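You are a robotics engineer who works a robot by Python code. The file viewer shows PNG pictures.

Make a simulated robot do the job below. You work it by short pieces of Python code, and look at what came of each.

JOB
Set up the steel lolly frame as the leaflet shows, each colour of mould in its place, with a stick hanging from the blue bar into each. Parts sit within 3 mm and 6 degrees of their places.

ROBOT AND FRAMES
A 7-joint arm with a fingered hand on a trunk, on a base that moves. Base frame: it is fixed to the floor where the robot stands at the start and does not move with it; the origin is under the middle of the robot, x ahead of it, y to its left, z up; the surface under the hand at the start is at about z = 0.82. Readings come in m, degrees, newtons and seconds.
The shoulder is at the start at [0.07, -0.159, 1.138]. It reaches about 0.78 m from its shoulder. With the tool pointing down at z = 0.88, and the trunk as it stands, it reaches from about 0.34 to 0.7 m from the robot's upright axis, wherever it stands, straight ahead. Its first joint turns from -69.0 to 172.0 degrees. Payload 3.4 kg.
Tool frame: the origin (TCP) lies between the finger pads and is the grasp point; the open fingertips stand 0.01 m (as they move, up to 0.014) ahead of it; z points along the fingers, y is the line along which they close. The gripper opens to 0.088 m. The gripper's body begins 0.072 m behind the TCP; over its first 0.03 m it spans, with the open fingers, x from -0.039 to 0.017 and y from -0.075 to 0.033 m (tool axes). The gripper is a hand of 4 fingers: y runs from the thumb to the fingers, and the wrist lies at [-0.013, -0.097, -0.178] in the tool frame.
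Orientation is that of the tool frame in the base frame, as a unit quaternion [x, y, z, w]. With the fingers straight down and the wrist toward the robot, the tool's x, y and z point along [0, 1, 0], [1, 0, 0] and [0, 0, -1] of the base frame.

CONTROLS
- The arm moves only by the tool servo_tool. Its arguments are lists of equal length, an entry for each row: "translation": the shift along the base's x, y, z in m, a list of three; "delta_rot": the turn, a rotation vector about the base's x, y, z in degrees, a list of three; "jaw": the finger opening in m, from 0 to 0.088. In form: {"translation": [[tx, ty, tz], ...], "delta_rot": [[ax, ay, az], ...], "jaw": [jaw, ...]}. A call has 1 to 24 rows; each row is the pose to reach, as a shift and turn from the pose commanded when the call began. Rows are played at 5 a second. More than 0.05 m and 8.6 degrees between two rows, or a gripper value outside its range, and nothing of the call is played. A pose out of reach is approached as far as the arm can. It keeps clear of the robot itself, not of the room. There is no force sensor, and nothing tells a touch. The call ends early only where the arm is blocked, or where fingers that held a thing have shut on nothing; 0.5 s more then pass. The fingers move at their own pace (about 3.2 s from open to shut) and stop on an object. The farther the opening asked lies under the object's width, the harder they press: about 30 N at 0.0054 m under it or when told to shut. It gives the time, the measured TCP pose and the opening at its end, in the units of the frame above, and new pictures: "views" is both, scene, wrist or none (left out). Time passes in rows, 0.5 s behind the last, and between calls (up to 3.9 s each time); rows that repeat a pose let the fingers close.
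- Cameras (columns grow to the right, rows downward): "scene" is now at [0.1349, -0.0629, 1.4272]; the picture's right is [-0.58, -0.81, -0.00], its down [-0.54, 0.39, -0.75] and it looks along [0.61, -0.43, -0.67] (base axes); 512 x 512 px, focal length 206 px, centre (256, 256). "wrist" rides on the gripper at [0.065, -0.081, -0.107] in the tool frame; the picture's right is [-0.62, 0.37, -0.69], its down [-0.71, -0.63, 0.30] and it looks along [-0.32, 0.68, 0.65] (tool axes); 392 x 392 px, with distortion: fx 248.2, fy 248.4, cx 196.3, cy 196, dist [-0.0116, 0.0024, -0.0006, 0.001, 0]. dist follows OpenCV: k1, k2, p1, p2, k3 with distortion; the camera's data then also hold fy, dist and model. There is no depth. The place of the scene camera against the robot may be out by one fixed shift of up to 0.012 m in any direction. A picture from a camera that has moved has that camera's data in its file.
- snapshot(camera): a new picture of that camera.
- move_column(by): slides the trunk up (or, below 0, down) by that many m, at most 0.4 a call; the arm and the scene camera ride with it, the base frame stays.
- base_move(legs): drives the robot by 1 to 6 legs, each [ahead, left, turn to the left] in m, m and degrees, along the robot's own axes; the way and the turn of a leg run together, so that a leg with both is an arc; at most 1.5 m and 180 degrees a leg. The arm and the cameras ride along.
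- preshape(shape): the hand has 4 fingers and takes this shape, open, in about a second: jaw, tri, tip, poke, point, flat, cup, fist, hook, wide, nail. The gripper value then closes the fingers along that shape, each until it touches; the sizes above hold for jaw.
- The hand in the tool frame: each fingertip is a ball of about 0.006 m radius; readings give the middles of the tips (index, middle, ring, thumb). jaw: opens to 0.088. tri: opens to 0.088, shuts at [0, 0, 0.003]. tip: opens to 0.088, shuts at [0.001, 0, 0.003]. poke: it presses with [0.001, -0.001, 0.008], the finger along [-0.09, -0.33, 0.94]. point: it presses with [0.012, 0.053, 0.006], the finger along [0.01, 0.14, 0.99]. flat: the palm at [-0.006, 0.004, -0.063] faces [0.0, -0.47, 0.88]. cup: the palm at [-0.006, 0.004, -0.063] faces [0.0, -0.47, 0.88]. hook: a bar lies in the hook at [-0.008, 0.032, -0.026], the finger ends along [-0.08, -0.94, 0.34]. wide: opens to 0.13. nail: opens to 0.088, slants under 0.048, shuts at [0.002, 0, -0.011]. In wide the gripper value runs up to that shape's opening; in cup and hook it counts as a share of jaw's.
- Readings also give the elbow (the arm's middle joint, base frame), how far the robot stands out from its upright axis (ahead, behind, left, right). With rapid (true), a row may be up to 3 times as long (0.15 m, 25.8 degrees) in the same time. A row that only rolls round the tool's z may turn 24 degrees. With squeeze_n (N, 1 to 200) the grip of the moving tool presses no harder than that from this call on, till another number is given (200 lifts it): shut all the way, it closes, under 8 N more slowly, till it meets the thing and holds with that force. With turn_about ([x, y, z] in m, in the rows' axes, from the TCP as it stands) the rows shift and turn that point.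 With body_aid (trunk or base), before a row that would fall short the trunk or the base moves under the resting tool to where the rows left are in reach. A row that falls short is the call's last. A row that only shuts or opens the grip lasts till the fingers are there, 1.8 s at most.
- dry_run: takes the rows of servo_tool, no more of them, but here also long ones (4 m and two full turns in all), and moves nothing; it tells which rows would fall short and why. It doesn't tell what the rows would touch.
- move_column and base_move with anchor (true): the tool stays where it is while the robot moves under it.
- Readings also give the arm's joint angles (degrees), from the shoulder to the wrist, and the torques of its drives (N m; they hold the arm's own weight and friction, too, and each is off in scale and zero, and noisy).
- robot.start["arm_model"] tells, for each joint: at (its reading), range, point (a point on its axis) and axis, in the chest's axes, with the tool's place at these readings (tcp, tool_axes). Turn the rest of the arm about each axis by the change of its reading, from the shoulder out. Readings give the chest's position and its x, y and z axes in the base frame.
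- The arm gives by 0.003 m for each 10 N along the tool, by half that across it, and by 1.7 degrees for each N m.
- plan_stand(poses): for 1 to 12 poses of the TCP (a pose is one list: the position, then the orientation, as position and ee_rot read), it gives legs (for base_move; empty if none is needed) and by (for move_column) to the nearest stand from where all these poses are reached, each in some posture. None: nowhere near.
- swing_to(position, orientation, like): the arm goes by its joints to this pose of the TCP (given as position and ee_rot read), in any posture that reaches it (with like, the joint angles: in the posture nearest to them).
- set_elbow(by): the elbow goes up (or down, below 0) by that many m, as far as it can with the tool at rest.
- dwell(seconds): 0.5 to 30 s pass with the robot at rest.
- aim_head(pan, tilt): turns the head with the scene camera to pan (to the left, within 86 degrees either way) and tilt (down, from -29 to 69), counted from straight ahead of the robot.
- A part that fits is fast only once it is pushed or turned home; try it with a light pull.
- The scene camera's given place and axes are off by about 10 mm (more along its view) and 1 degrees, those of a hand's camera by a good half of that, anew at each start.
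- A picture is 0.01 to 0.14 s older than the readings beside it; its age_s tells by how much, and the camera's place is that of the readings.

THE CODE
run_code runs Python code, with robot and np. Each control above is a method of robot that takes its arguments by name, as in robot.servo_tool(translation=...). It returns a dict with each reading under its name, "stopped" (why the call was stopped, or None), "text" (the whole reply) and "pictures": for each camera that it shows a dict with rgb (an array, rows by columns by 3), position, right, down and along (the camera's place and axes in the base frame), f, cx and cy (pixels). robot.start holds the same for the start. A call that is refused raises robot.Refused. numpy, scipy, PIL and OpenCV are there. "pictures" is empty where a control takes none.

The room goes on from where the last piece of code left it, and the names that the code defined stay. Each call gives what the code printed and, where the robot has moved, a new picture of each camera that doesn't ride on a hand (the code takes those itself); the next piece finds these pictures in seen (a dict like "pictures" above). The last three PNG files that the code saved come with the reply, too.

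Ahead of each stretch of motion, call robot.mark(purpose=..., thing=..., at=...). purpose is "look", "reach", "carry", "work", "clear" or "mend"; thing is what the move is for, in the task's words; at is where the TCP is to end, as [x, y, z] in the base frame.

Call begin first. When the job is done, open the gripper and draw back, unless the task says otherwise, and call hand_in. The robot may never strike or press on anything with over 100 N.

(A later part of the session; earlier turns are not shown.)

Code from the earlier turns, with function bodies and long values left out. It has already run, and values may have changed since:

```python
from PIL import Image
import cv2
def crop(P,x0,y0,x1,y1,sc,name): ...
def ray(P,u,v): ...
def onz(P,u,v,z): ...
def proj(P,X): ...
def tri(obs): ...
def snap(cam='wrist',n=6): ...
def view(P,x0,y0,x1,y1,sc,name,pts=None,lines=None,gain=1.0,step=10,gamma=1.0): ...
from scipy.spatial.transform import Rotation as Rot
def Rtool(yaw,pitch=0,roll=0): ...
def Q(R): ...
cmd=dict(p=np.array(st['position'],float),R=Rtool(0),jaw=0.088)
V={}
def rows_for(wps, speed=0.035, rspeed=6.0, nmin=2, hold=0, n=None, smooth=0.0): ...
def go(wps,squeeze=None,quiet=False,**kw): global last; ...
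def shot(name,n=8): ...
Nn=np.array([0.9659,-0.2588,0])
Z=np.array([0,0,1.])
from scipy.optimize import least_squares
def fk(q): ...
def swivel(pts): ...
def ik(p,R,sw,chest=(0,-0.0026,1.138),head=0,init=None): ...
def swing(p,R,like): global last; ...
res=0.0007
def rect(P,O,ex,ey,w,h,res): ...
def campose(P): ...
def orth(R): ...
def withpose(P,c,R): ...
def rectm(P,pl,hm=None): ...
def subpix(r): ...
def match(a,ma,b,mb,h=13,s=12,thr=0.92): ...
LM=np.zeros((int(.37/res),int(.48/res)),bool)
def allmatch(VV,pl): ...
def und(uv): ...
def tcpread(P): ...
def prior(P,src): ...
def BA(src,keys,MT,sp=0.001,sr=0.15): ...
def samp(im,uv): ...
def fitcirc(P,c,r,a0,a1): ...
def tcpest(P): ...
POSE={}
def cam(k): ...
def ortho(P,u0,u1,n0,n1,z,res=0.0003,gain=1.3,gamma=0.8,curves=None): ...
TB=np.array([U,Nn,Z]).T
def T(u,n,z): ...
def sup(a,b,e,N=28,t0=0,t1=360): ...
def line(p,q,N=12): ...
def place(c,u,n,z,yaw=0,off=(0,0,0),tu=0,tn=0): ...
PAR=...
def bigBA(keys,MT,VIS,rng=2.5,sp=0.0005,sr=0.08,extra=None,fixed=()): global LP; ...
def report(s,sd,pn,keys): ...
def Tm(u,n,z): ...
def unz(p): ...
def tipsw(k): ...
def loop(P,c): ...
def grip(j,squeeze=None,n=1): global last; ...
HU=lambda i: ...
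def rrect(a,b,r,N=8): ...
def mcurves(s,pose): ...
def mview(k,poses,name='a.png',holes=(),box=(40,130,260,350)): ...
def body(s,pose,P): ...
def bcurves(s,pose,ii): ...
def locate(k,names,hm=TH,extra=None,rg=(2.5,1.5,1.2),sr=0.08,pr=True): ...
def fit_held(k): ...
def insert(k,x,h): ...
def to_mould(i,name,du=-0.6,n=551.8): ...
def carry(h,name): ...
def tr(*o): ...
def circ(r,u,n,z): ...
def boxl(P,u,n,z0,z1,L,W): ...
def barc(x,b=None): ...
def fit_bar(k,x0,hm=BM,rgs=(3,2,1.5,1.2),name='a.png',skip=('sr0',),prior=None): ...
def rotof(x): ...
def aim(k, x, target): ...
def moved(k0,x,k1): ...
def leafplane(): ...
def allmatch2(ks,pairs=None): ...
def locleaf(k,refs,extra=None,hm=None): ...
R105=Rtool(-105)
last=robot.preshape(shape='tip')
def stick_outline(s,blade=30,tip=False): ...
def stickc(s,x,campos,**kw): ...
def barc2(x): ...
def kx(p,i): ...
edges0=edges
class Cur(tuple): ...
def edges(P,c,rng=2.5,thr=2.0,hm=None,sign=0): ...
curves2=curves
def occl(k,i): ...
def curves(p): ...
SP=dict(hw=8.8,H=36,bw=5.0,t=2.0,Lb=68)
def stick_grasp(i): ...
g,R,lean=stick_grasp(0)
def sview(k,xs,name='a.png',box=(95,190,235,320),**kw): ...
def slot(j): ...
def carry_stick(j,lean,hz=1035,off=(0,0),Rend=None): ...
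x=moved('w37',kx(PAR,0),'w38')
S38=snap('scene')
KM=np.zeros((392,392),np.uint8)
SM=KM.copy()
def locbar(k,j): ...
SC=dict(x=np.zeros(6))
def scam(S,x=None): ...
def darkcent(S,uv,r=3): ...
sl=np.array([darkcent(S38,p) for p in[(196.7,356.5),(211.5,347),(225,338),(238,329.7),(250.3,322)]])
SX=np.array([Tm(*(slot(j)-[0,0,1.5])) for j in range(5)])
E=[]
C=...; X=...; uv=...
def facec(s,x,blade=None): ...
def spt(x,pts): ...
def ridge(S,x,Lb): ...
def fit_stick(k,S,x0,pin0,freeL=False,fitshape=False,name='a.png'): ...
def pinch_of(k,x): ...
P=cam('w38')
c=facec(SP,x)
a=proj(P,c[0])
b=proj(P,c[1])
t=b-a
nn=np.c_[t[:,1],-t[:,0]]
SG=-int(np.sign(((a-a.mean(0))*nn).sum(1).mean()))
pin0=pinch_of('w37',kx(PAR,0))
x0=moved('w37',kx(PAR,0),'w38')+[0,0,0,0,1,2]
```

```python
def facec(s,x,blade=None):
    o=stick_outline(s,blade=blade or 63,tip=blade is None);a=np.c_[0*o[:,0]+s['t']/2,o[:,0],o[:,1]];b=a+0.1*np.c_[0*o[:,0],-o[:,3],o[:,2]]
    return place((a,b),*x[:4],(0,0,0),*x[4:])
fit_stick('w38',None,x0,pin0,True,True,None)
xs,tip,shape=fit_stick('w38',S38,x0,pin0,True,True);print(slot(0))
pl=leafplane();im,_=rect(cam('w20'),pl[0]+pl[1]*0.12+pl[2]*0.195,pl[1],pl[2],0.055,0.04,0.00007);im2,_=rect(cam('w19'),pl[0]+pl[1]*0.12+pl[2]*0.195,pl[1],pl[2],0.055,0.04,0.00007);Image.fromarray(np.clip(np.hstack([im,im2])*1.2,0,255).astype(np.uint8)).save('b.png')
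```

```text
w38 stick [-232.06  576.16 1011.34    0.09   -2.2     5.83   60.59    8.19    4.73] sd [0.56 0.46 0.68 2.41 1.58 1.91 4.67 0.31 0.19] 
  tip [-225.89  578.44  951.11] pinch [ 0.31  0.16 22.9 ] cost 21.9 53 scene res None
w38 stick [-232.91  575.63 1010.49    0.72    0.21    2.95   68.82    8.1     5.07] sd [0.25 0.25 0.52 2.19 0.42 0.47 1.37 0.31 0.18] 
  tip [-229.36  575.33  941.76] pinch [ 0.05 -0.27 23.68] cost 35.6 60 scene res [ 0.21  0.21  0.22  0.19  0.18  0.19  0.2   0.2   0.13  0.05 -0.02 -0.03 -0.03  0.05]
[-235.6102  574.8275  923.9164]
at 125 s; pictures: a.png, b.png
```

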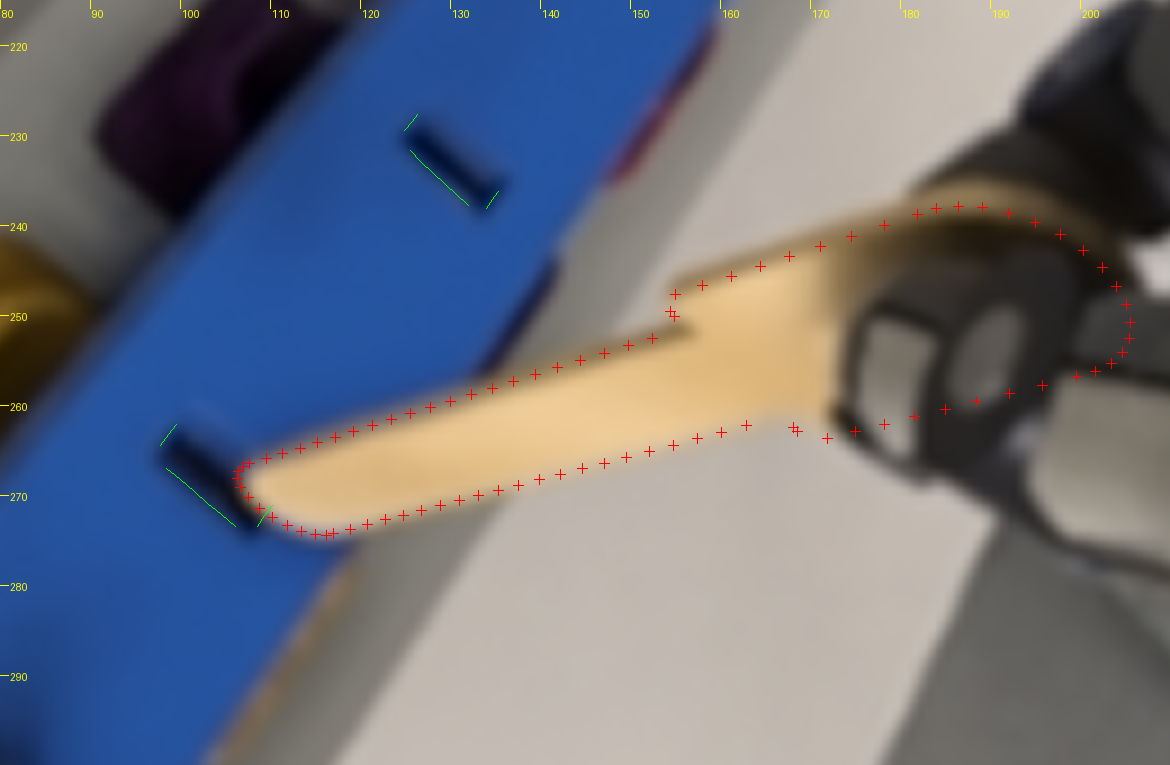

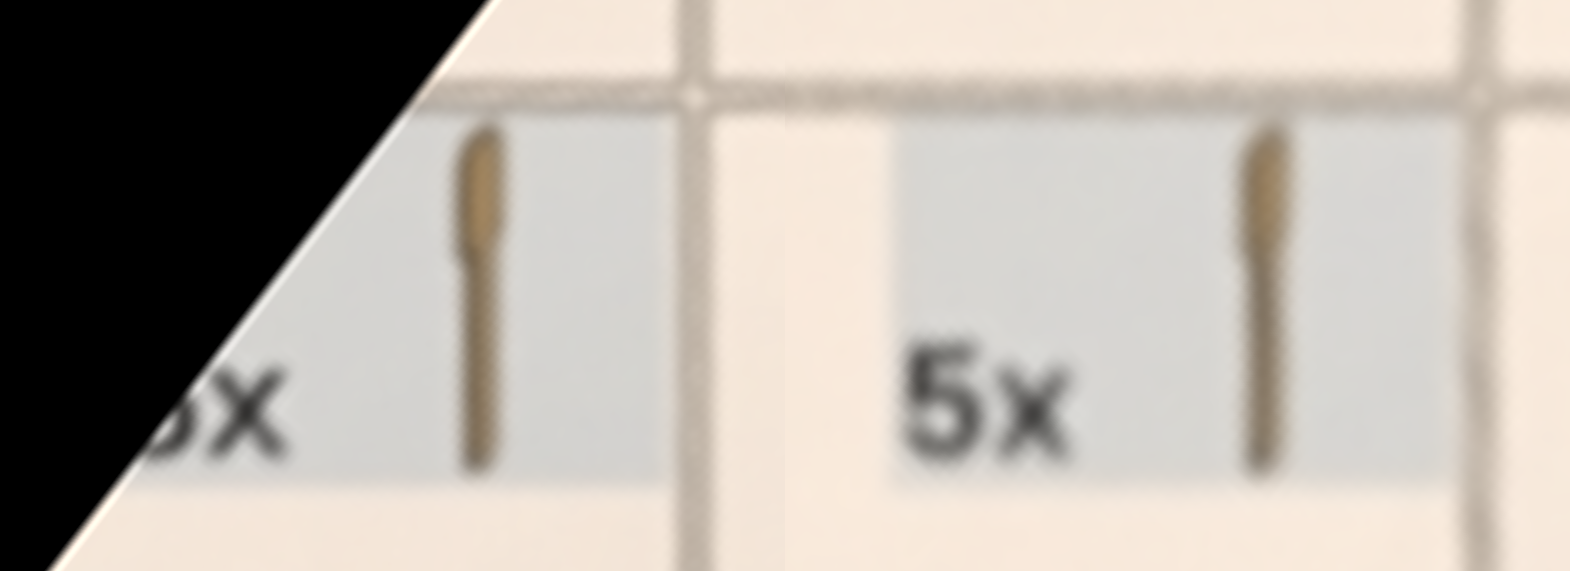

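```python
SP.update(Lb=68.8,hw=8.3,bw=5.05)
def stick_to(k,xs,j,ztip,carry_err=0.6,**kw):
    s=slot(j);p,R=aim(k,xs*[1,1,1,0.5,1,1],[s[0],s[1],s[2]+ztip+SP['Lb'],0,0,0]);pk,Rk=POSE[k]
    err=carry_err*(pk-cmd['p'])+(1-carry_err)*Tm(0.3,0.3,0.6)
    return p-err,R@Rk.T@cmd['R']
p,R=stick_to('w38',xs,0,3)
go([(p+Z*0.008,R,None),(p,R,None)],speed=0.006,rspeed=2)
shot('w39',12);S=snap('scene');locbar('w39',0)
xs,tip,_=fit_stick('w39',S,moved('w38',xs,'w39'),pin0);print('tip-slot',tip-slot(0))
view(S,175,328,225,372,18,'b.png',gain=1.2,pts=proj(scam(S),SX),step=5)
```

```text
t 126.5 n 4 pos [0.4936, -0.3778, 1.0217] err mm [ 0.3 -1.1  1. ] rot [-0.04 -0.06 -0.04] open 0.0 stopped None
   q [138.9, 0.4, 35.9, 109.2, -57.0, -77.6, 158.7] tau [9.14, 2.3, 2.58, -3.01, -0.24, -0.28, 0.05]
w39 cam in tool [ 0.0655 -0.0821 -0.1058] [-0.3246  0.6845  0.6528]
locate w39 tcp [-235.57  574.77 1022.04] shift [ 1.11 -0.26  0.65] vs cmd [0.65 0.79 1.36] cost 17.2 104
w39 stick [-236.19  575.35  995.93   -0.49   -0.17   -0.14   68.74    8.26    5.13] sd [0.26 0.22 0.44 1.31 0.23 0.22 0.3  0.07 0.11] 
  tip [-236.34  575.52  927.2 ] pinch [-0.15 -0.37 23.54] cost 39.7 59 scene res [ 0.01  0.    0.05  0.04  0.06  0.    0.07  0.05  0.03  0.01 -0.09]
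tip-slot [-0.7271  0.6925  3.2807]
at 127 s; pictures: scene, a.png, b.png
```

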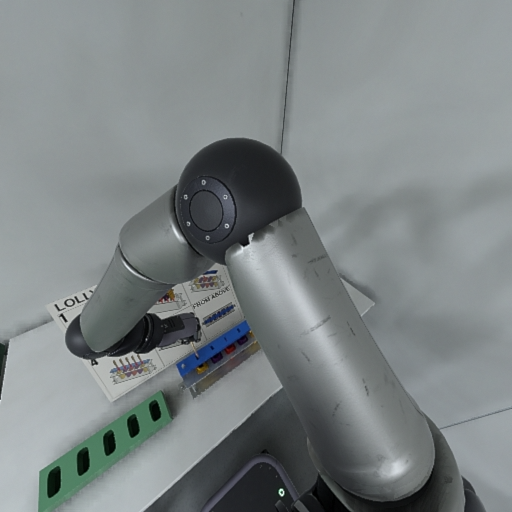

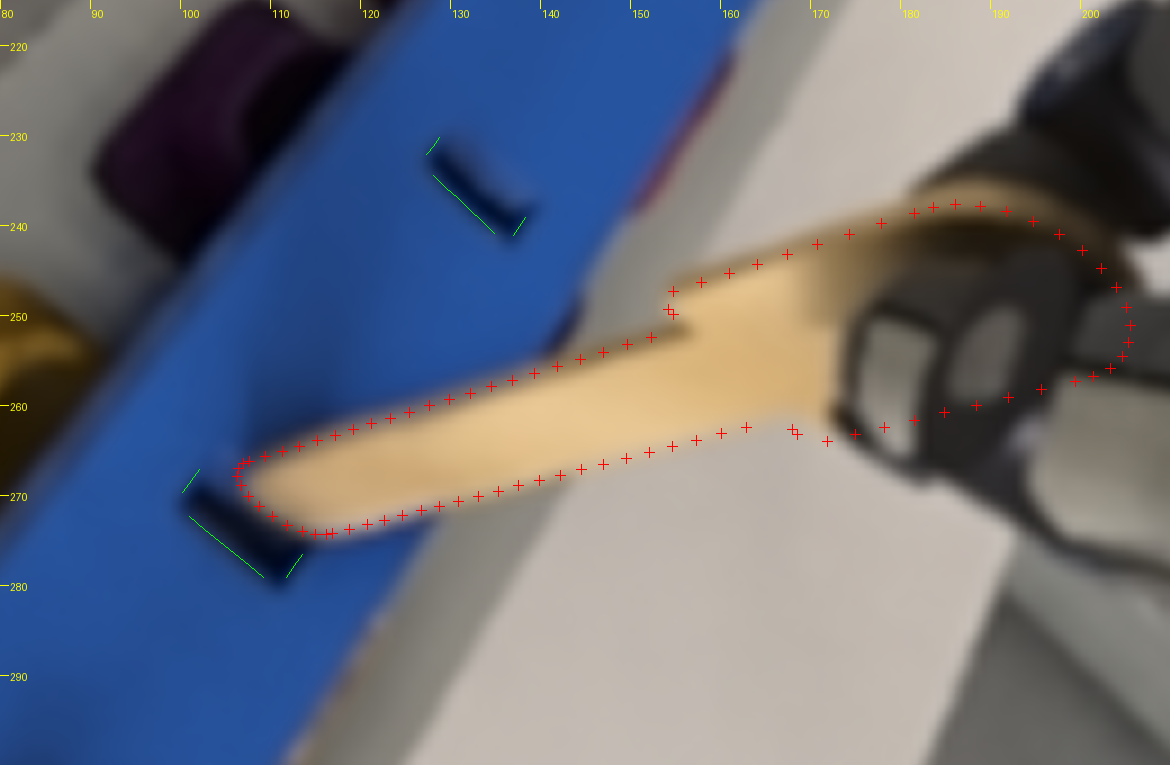

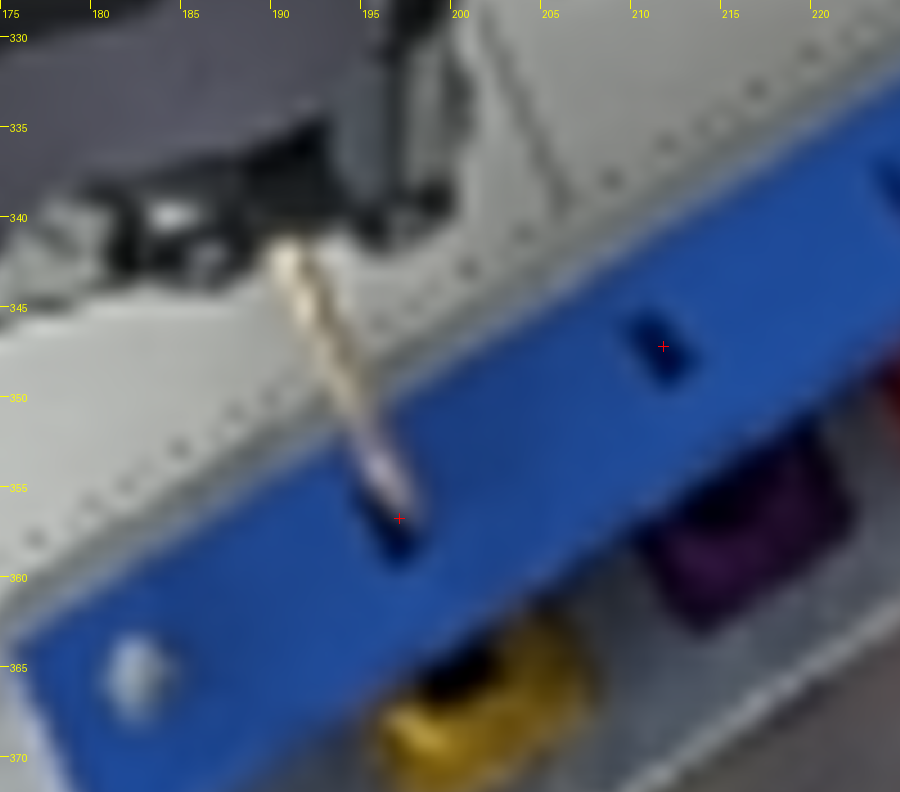

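```python
p,R=stick_to('w39',xs,0,-18,0.8)
rows,_=rows_for([(p,cmd['R'],None),(p-Z*0.052,cmd['R'],None)],speed=0.01);print(robot.dry_run(**rows)['text'])
go([(p+Z*0.017,None,None),(p,None,None)],speed=0.006)
shot('w40',12);S=snap('scene');locbar('w40',1)
xm=moved('w39',xs,'w40');print(xm,last['fingertips']);P=cam('w40')
view(P,80,215,210,300,9,'a.png',gain=1.1,pts=proj(P,facec(SP,xm)[0]),lines=[proj(P,curves2(PAR)[f'Q{a}{i}'][0]) for a in('sl','sf','sn') for i in range(5)])
```

```text
every row is in reach
fingertips at the last pose, as now bent (base frame): [[0.493, -0.381, 0.945], [0.487, -0.37, 0.996], [0.475, -0.364, 1.002], [0.494, -0.371, 0.945]]
t 127.9 n 5 pos [0.4929, -0.3753, 0.9997] err mm [-0.2  0.8  0.1] rot [-0.04 -0.06 -0.04] open 0.0 stopped None
   q [136.3, -1.5, 34.6, 109.0, -57.8, -74.9, 160.5] tau [9.31, 2.24, 2.41, -2.9, -0.24, -0.28, 0.08]
w40 cam in tool [ 0.0671 -0.0806 -0.1066] [-0.3255  0.6829  0.6539]
locate w40 tcp [-234.34  574.13 1000.63] shift [ 0.77 -0.31  0.82] vs cmd [1.3  0.49 1.01] cost 16.7 100
[-234.9181  574.6594  974.5249   -0.4939   -0.1392   -0.0871] [[0.0006, 0.0047, 0.0027], [-0.0069, -0.0017, -0.049], [-0.0214, -0.0038, -0.0546], [-0.0004, -0.0046, 0.0025]]
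at 128 s; pictures: scene, a.png
```

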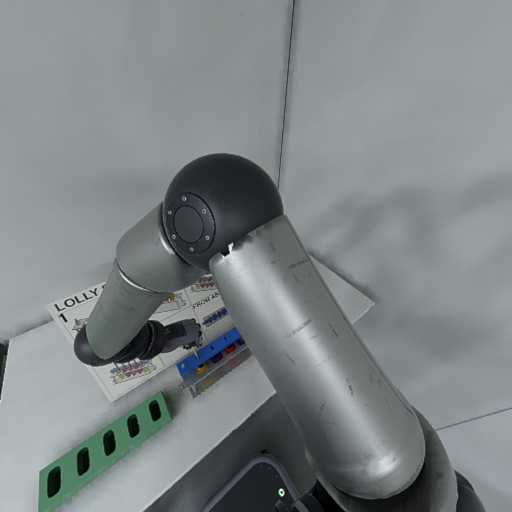

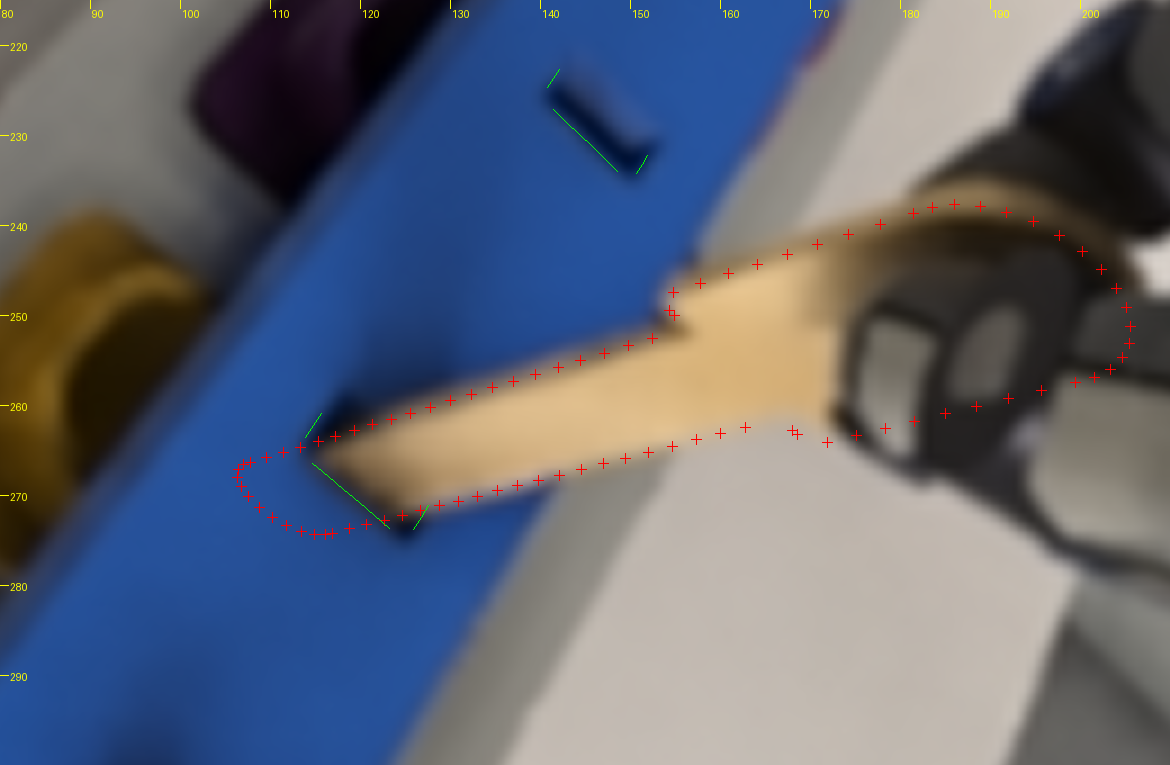

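```python
go([(cmd['p']+Tm(-0.5,0.1,-50.2),None,None)],speed=0.012)
shot('w41',10);locbar('w41',1)
xm=moved('w39',xs,'w41');print(xm,last['fingertips']);P=cam('w41')
view(P,100,200,230,300,9,'a.png',gain=1.2,pts=proj(P,facec(SP,xm,blade=6)[0]),lines=[proj(P,curves2(PAR)[f'Q{a}{i}'][0]) for a in('sl','sf','sn') for i in range(5)])
```

```text
t 129.4 n 6 pos [0.4935, -0.377, 0.9504] err mm [ 0.4 -0.4  1. ] rot [-0.04 -0.06 -0.04] open 0.0 stopped None
   q [129.1, -5.0, 31.5, 106.9, -60.9, -70.0, 164.6] tau [9.79, 2.31, 2.62, -2.13, -0.19, -0.3, 0.1]
w41 cam in tool [ 0.066  -0.083  -0.1061] [-0.3263  0.6835  0.6528]
locate w41 tcp [-234.76  574.86  950.35] shift [ 0.7  -0.05  0.11] vs cmd [1.38 1.13 0.94] cost 14.1 93
[-235.338   575.3843  924.2483   -0.4976   -0.1131   -0.0863] [[0.0006, 0.0047, 0.0027], [-0.0069, -0.0017, -0.049], [-0.0214, -0.0038, -0.0546], [-0.0004, -0.0046, 0.0025]]
at 129 s; pictures: scene, a.png
```

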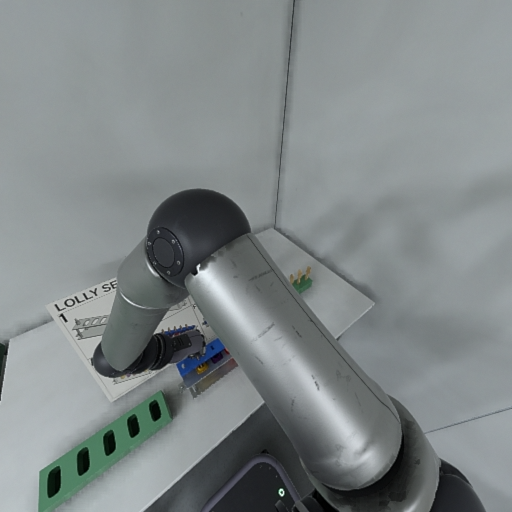

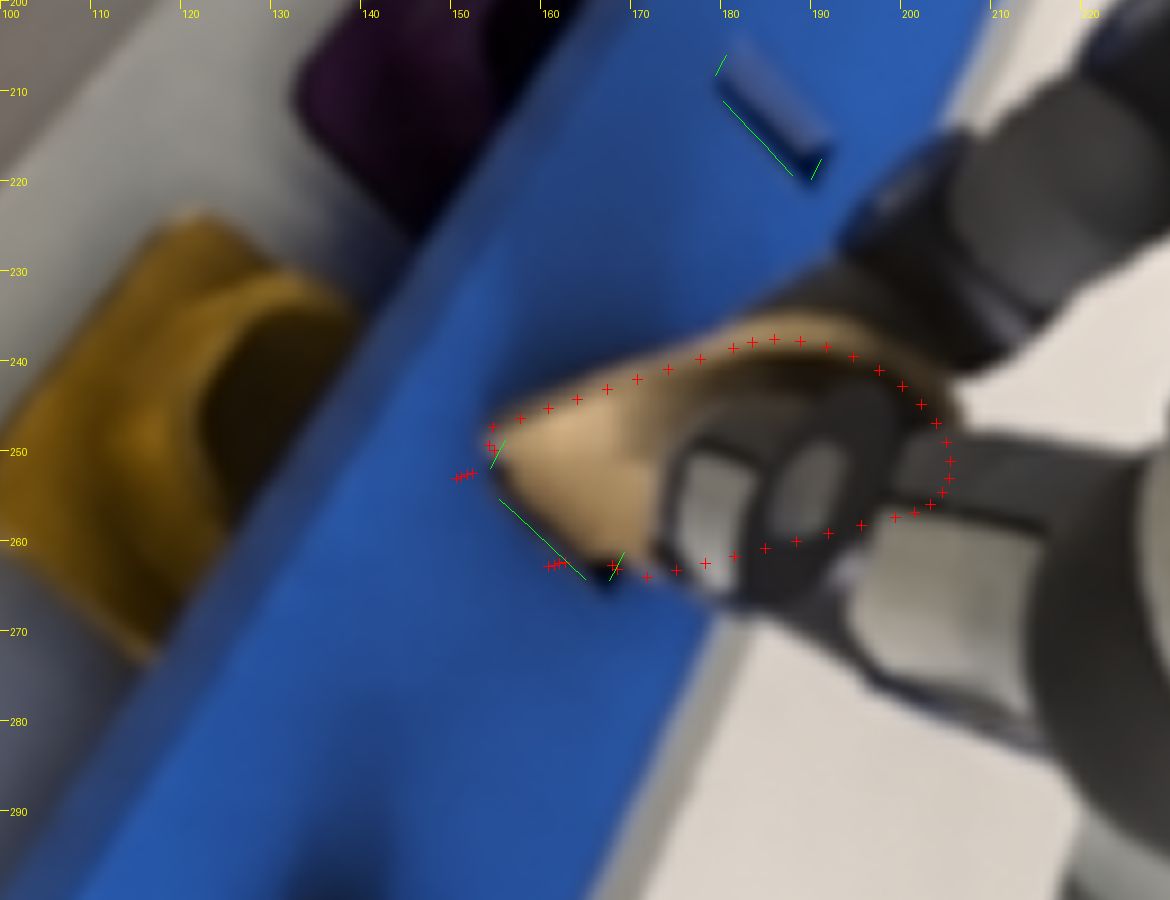

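```python
def next_stick(i,tag):
    a=unz(cmd['p'])
    robot.mark(purpose='clear',thing='stick',at=Tm(a[0],a[1],990).tolist())
    grip(0.02)
    shot(tag+'r',6);s=slot(i-1);sview(tag+'r',[np.r_[s,0,0,0]],name='b.png',box=(110,200,230,300),blade=5)
    assert last['opening']>0.014
    g,R,lean=stick_grasp(i)
    robot.mark(purpose='reach',thing='stick',at=Tm(*g).tolist())
    wps=[(Tm(a[0],a[1],998),R105,0.02),(Tm(g[0]+30,g[1]-4,985),R,0.02),(Tm(g[0],g[1],968),R,0.02),(Tm(*g),R,0.02)]
    rows,_=rows_for(wps,speed=0.027,smooth=0.6);d=robot.dry_run(**rows)['text'];assert d.startswith('every'),d
    go(wps,speed=0.027,smooth=0.6)
    shot(tag);print(unz(tcpest(V[tag])[0]),g,last['fingertips'])
    sview(tag,[kx(PAR,m) for m in range(i,min(i+2,5))])
    return lean
lean=next_stick(1,'k1')
```

```text
t 131.2 unz [-236.5  574.   950.5] open 0.0185 stopped None [[-0.0006, 0.0155, 0.0038], [-0.0066, -0.0019, -0.0397], [-0.0203, -0.0062, -0.0472], [-0.0005, -0.0164, 0.0029]] [10.23, 2.81, 2.43, -2.34, -0.13, -0.35, 0.05]
k1r cam in tool [ 0.066  -0.083  -0.1061] [-0.3261  0.6835  0.653 ]
t 136.3 n 23 pos [0.4652, -0.7339, 0.9215] err mm [ 1.   0.4 -0.2] rot [ 0.15  0.14 -0.06] open 0.0185 stopped None
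   q [126.1, 34.8, 1.2, 87.9, -83.6, -52.8, 124.3] tau [10.39, -3.96, 2.63, -3.37, -0.36, -0.12, 0.06]
k1 cam in tool [ 0.0644 -0.0812 -0.107 ] [-0.3216  0.6845  0.6541]
[-588.4424  639.3268  921.7486] [-589.2     638.4322  921.7   ] [[-0.0006, 0.0155, 0.0038], [-0.0066, -0.0019, -0.0397], [-0.0203, -0.0062, -0.0472], [-0.0005, -0.0164, 0.0029]]
at 136 s; pictures: scene, b.png, a.png
```

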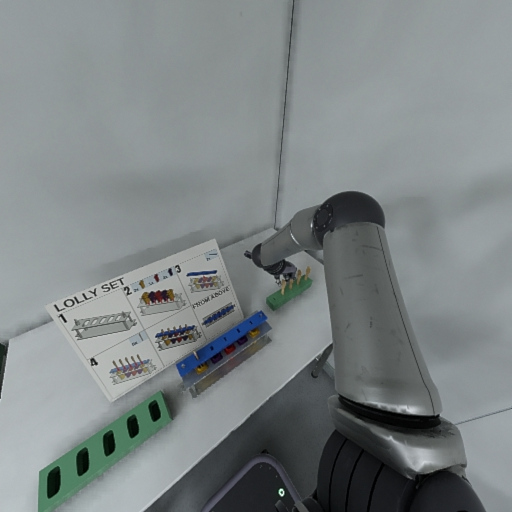

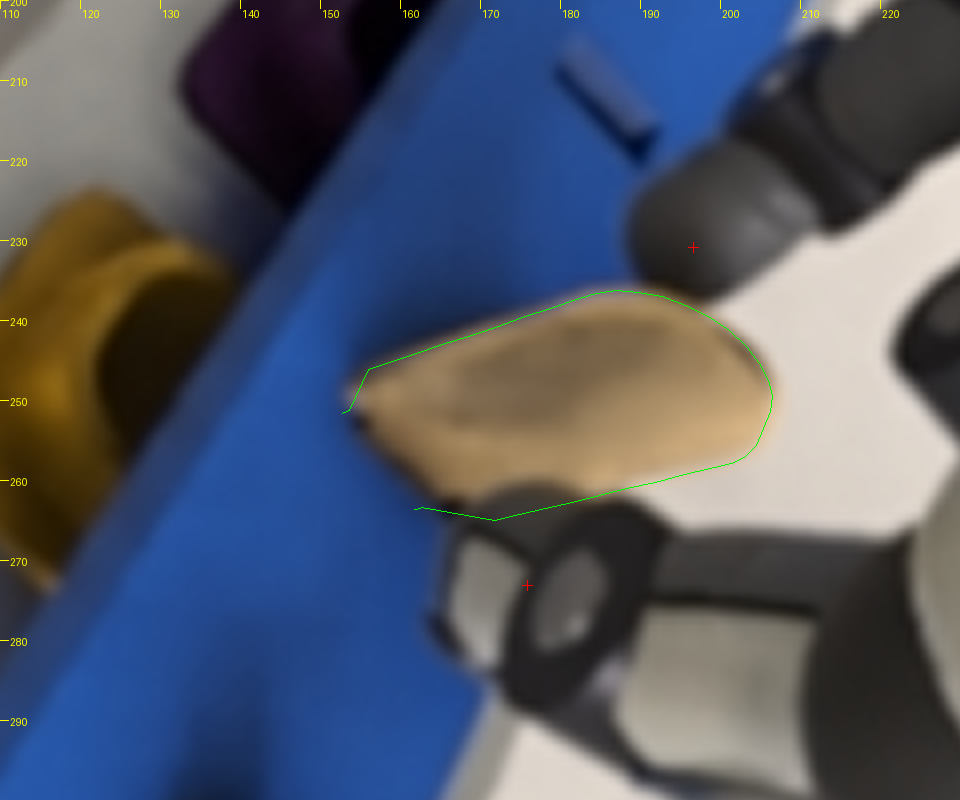

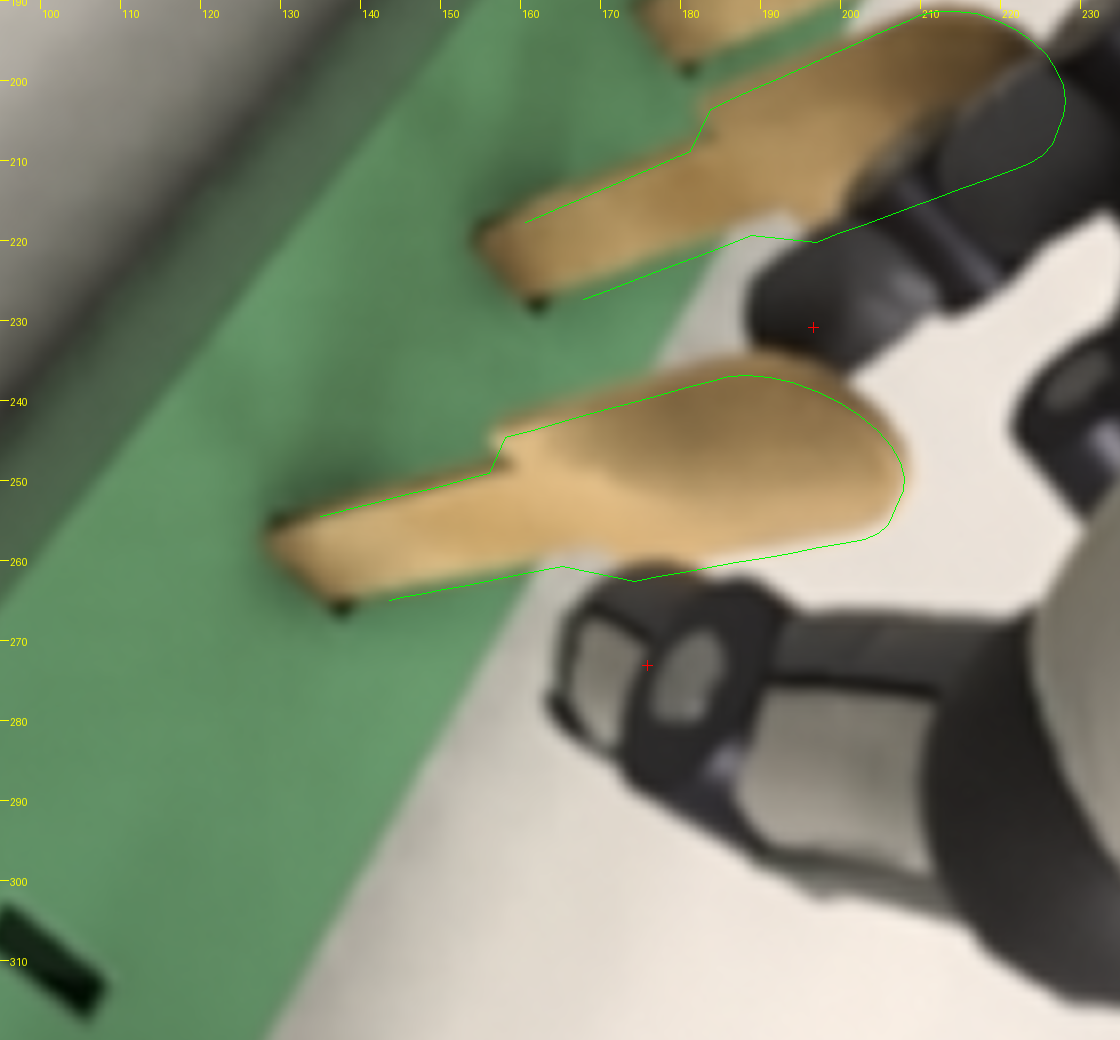

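```python
Rpre=Rot.from_rotvec(-Nn*2.8,degrees=True).as_matrix()@R105
def take(i,tag,lean):
    global pin0
    grip(0.0,6);shot(tag+'g',6);pin0=pinch_of(tag+'g',kx(PAR,i));print('pin0',pin0)
    carry_stick(i,lean,hz=1027,off=(-0.3,-0.8),Rend=Rpre)
    k=tag+'h';shot(k,12);S=snap('scene');locbar(k,i);V[k]['S']=S
    x0=moved(tag+'g',kx(PAR,i),k);x0[3:]=0;x0[0]=unz(POSE[k][0])[0]-0.6
    xs,tip,_=fit_stick(k,S,x0,pin0);print('tip-slot',tip-slot(i),last['fingertips'])
    u,v=proj(scam(S),SX[i])[0];view(S,u-25,v-28,u+25,v+14,18,'b.png',gain=1.2,pts=proj(scam(S),np.vstack([SX,spt(xs,[(0,0,0),(0,0,-SP['Lb'])])])),step=5)
    return xs
xs=take(1,'k1',lean)
```

```text
t 137.9 unz [-588.7  639.1  921.3] open 0.0 stopped None [[0.0021, 0.0033, 0.0032], [-0.0066, -0.0027, -0.0456], [-0.0215, -0.0061, -0.0508], [0.0, -0.0071, 0.0031]] [10.68, -4.07, 2.89, -3.06, -0.19, -0.14, 0.01]
k1g cam in tool [ 0.0645 -0.081  -0.1069] [-0.3229  0.6841  0.654 ]
pin0 [ 0.      1.67   22.6828]
t 142.7 n 21 pos [0.4816, -0.4174, 1.0276] err mm [-1.1 -0.4  0.6] rot [ 0.08  0.43 -0.07] open 0.0 stopped None
   q [142.9, 4.5, 30.4, 114.0, -59.2, -74.0, 154.7] tau [8.86, 1.52, 2.83, -3.26, -0.08, -0.36, 0.06]
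k1h cam in tool [ 0.066  -0.0809 -0.106 ] [-0.3206  0.6842  0.6551]
locate k1h tcp [-277.13  574.99 1027.71] shift [1.53 0.94 0.36] vs cmd [0.76 0.85 0.71] cost 20.2 102
k1h stick [-277.13  575.52 1001.23   10.09    0.54   -0.6    68.83    8.31    5.02] sd [0.28 0.24 0.45 0.82 0.23 0.21 0.3  0.05 0.06] 
  tip [-277.88  574.91  932.4 ] pinch [ 0.77  1.13 22.93] cost 14.4 49 scene res [0.21 0.19 0.1  0.1  0.09 0.09 0.1  0.1  0.12 0.12 0.12 0.11 0.1  0.09]
tip-slot [-0.273  -0.0628  8.4819] [[0.0034, 0.0033, 0.0039], [-0.0067, -0.002, -0.0499], [-0.0207, -0.003, -0.0553], [0.0, -0.0071, 0.0031]]
at 143 s; pictures: scene, a.png, b.png
```

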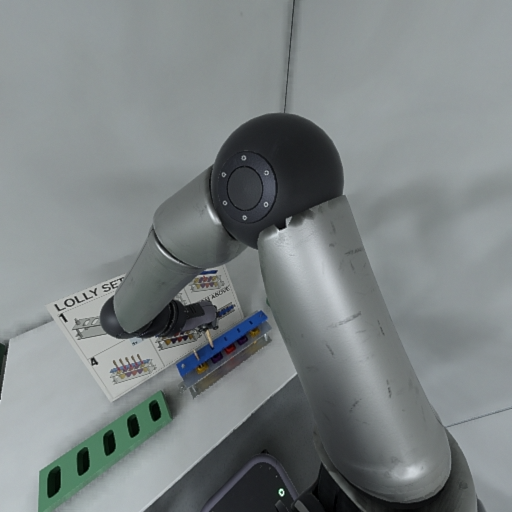

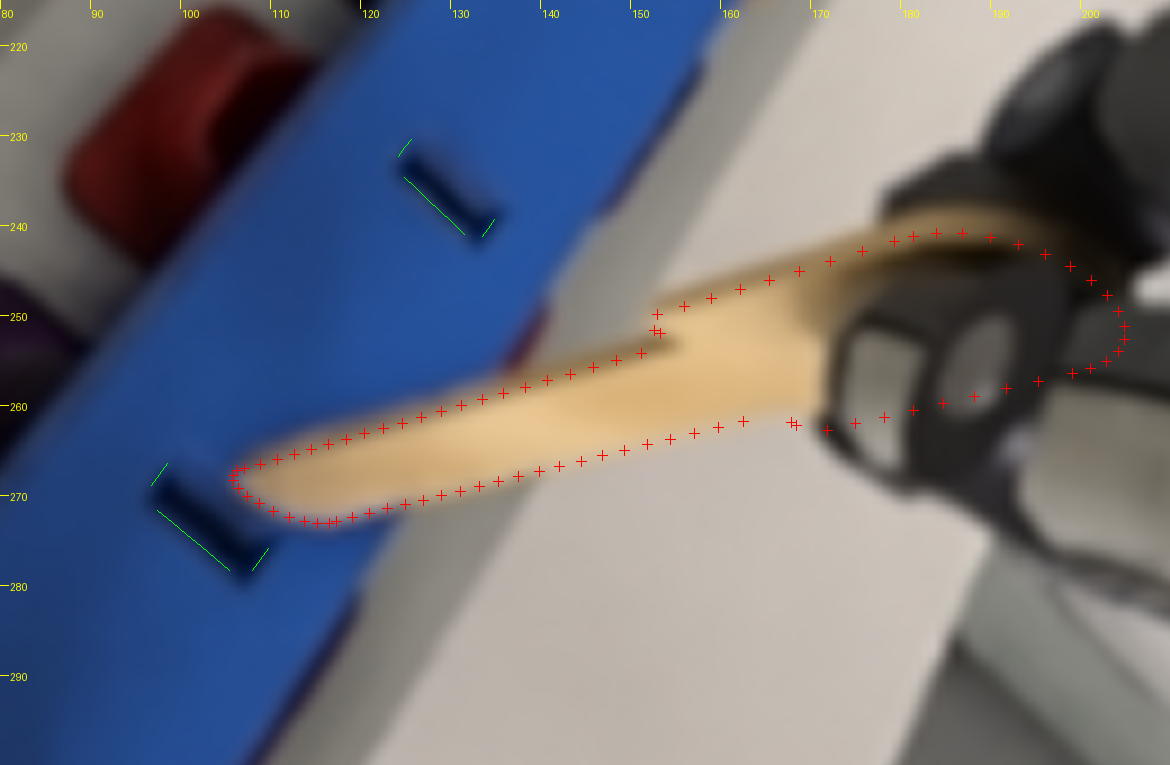

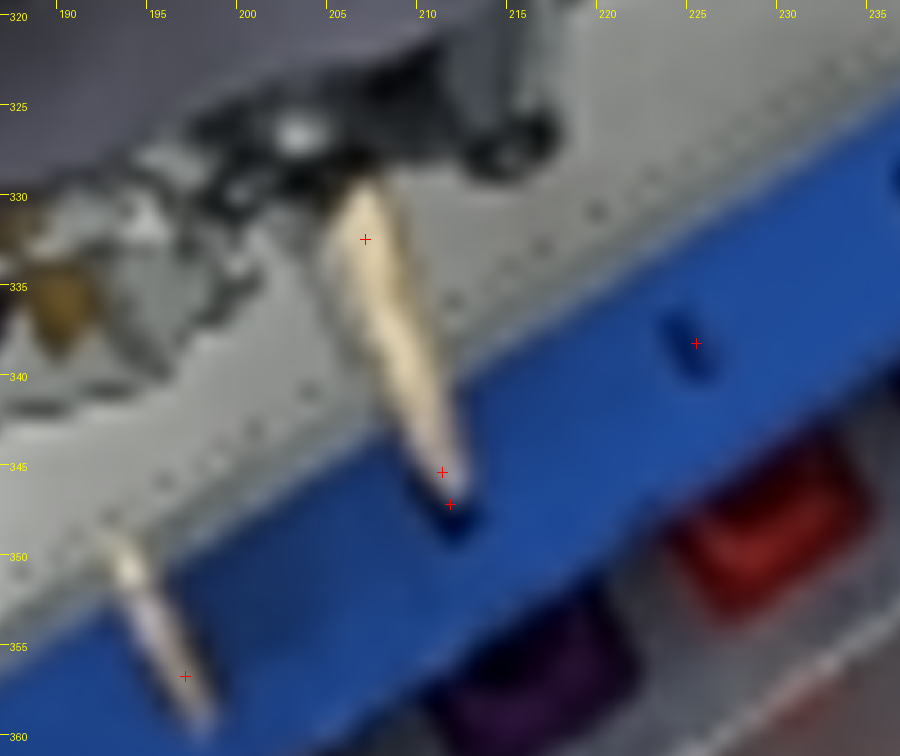

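```python
def stick_to(k,xs,j,ztip,carry_err=0.6,**kw):
    s=slot(j);p,R=aim(k,xs,[s[0],s[1],s[2]+ztip+SP['Lb'],0,0,0]);pk,Rk=POSE[k]
    err=carry_err*(pk-cmd['p'])+(1-carry_err)*Tm(1.0,0.7,0.9)
    return p-err,R@Rk.T@cmd['R']
p,R=stick_to('k1h',xs,1,2)
rows,_=rows_for([(p,R,None),(p-Z*0.072,R,None)],speed=0.01,rspeed=3);d=robot.dry_run(**rows)['text'];print(d);assert d.startswith('every')
go([(p,R,None)],speed=0.006,rspeed=3.5)
def remeasure(k0,k,xs,i):
    shot(k,12);S=snap('scene');locbar(k,i);V[k]['S']=S
    xs,tip,_=fit_stick(k,S,moved(k0,xs,k),pin0);print('tip-slot',tip-slot(i),last['fingertips']);return xs
xs=remeasure('k1h','k1i',xs,1)
```

```text
every row is in reach
fingertips at the last pose, as now bent (base frame): [[0.483, -0.422, 0.945], [0.477, -0.411, 0.998], [0.465, -0.404, 1.003], [0.485, -0.411, 0.945]]
t 144.0 n 4 pos [0.4822, -0.4175, 1.0211] err mm [0.5 0.  0.7] rot [0.17 0.08 0.03] open 0.0 stopped None
   q [140.9, 3.6, 29.1, 110.3, -53.3, -75.4, 159.3] tau [9.77, 2.15, 2.43, -3.21, -0.1, -0.43, -0.01]
k1i cam in tool [ 0.0663 -0.0808 -0.1064] [-0.3247  0.6816  0.6558]
locate k1i tcp [-277.45  574.14 1021.4 ] shift [ 1.18 -0.52  0.38] vs cmd [1.18 0.76 0.99] cost 12.8 103
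k1i stick [-277.11  575.12  995.35    0.89   -0.22    0.28   68.79    8.31    5.03] sd [0.24 0.28 0.44 0.77 0.26 0.2  0.3  0.05 0.05] 
  tip [-276.76  575.35  926.56] pinch [ 0.7   1.06 22.51] cost 11.4 50 scene res [-0.01 -0.02 -0.03 -0.12 -0.11 -0.11 -0.1  -0.07 -0.06 -0.05  0.01  0.   -0.   -0.  ]
tip-slot [0.8536 0.3761 2.6452] [[0.0034, 0.0033, 0.0039], [-0.0067, -0.002, -0.0499], [-0.0207, -0.003, -0.0553], [0.0, -0.0071, 0.0031]]
at 144 s; pictures: scene, a.png
```

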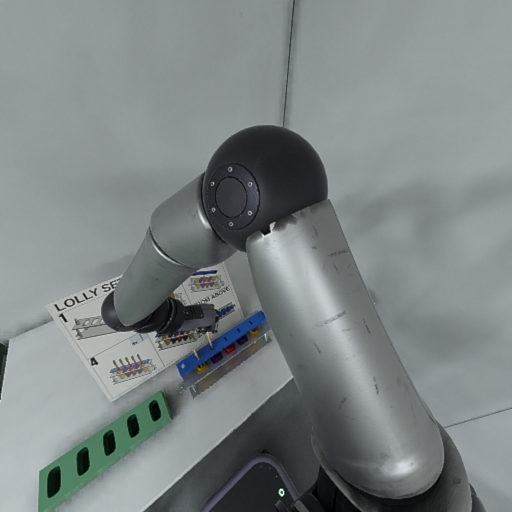

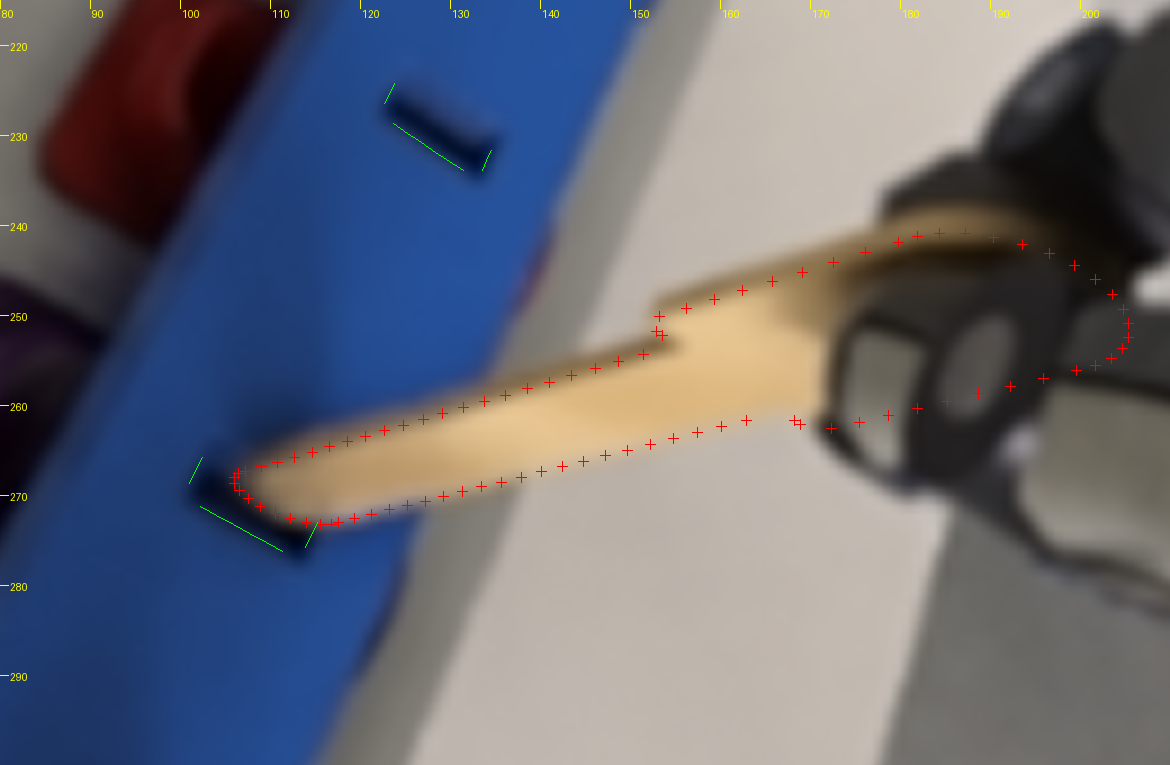

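```python
def held_res(k,xm):
    P=cam(k);c=facec(SP,xm,blade=30);idx,e,nn=edges0(dict(P,rgb=np.repeat((P['rgb'][...,:1]*1.0-P['rgb'][...,2:]*0.55),3,2)),c,4,thr=6,hm=KM,sign=SG)
    r=((proj(P,c[0][idx])-e)*nn).sum(1);print('held check',len(r),np.median(abs(r)).round(2),r.round(1));return len(r)>15 and np.median(abs(r))<1.0
def kview(k,xm,blade,name='a.png'):
    P=cam(k);view(P,95,205,225,300,9,name,gain=1.2,pts=proj(P,facec(SP,xm,blade=blade)[0]),lines=[proj(P,curves2(PAR)[f'Q{a}{i}'][0]) for a in('sl','sf','sn') for i in range(5)])
def feed(k,xs,i):
    ztip=unz(spt(xs,[(0,0,-SP['Lb'])])[0])[2]-slot(i)[2]
    p,R=stick_to(k,xs,i,-15,0.7)
    rows,_=rows_for([(p,R,None),(p-Z*0.055,R,None)],speed=0.01,rspeed=3);d=robot.dry_run(**rows)['text'];assert d.startswith('every'),d
    go([(p+Z*(0.015+min(ztip-3,2)/1000),R,None),(p,R,None)],speed=0.0065,rspeed=3)
    k2=k+'2';shot(k2,8);locbar(k2,min(i+1,4));xm=moved(k,xs,k2);print(xm);kview(k2,xm,50,'b.png')
    if not held_res(k2,xm): print('NOT FREE');return
    s=slot(i);dd=s+[0,0,0.2]-xm[:3];dd[:2]*=0.7
    go([(cmd['p']+Tm(*dd),None,None)],speed=0.012)
    k3=k+'3';shot(k3,8);locbar(k3,min(i+1,4));xm=moved(k,xs,k3);print(xm,xm[:3]-s,last['fingertips']);kview(k3,xm,6)
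feed('k1i',xs,1)
```

```text
t 145.2 n 4 pos [0.4822, -0.4174, 1.0027] err mm [ 0.6  0.4 -0.1] rot [ 0.1   0.08 -0.03] open 0.0 stopped None
   q [137.8, 2.6, 28.7, 109.5, -54.3, -74.5, 161.7] tau [9.61, 1.48, 2.68, -2.91, -0.14, -0.32, 0.07]
k1i2 cam in tool [ 0.0656 -0.0822 -0.1072] [-0.3226  0.6849  0.6534]
locate k1i2 tcp [-277.04  574.37 1003.73] shift [ 0.91 -0.1   0.65] vs cmd [1.89 1.02 0.93] cost 12.3 97
[-276.9261  575.2422  977.6803   -0.0149   -0.0485   -0.2219]
held check 28 0.2 [-2.  -2.1 -2.1 -2.1 -2.  -2.  -2.2 -3.2  0.3  0.3 -0.1 -0.1 -0.1  0.  -0.2 -0.2  0.1  0.   0.  -0.1  0.   0.3  0.1  0.   0.1  0.  -0.2  0.8]
t 146.9 n 6 pos [0.4826, -0.4161, 0.9499] err mm [1.3 2.1 0.7] rot [0.1  0.08 0.08] open 0.0 stopped None
   q [130.5, -1.7, 25.1, 107.6, -56.1, -67.7, 165.3] tau [10.29, 1.73, 2.01, -2.47, -0.04, -0.28, 0.01]
k1i3 cam in tool [ 0.0651 -0.0803 -0.106 ] [-0.3223  0.6854  0.653 ]
locate k1i3 tcp [-277.02  574.24  950.1 ] shift [0.52 0.14 0.4 ] vs cmd [2.39 1.08 0.86] cost 11.9 82
[-276.9218  575.111   924.0471    0.0973   -0.0439   -0.2501] [0.6883 0.1387 0.1308] [[0.0034, 0.0033, 0.0039], [-0.0067, -0.002, -0.0499], [-0.0207, -0.003, -0.0553], [0.0, -0.0071, 0.0031]]
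at 147 s; pictures: scene, b.png, a.png
```

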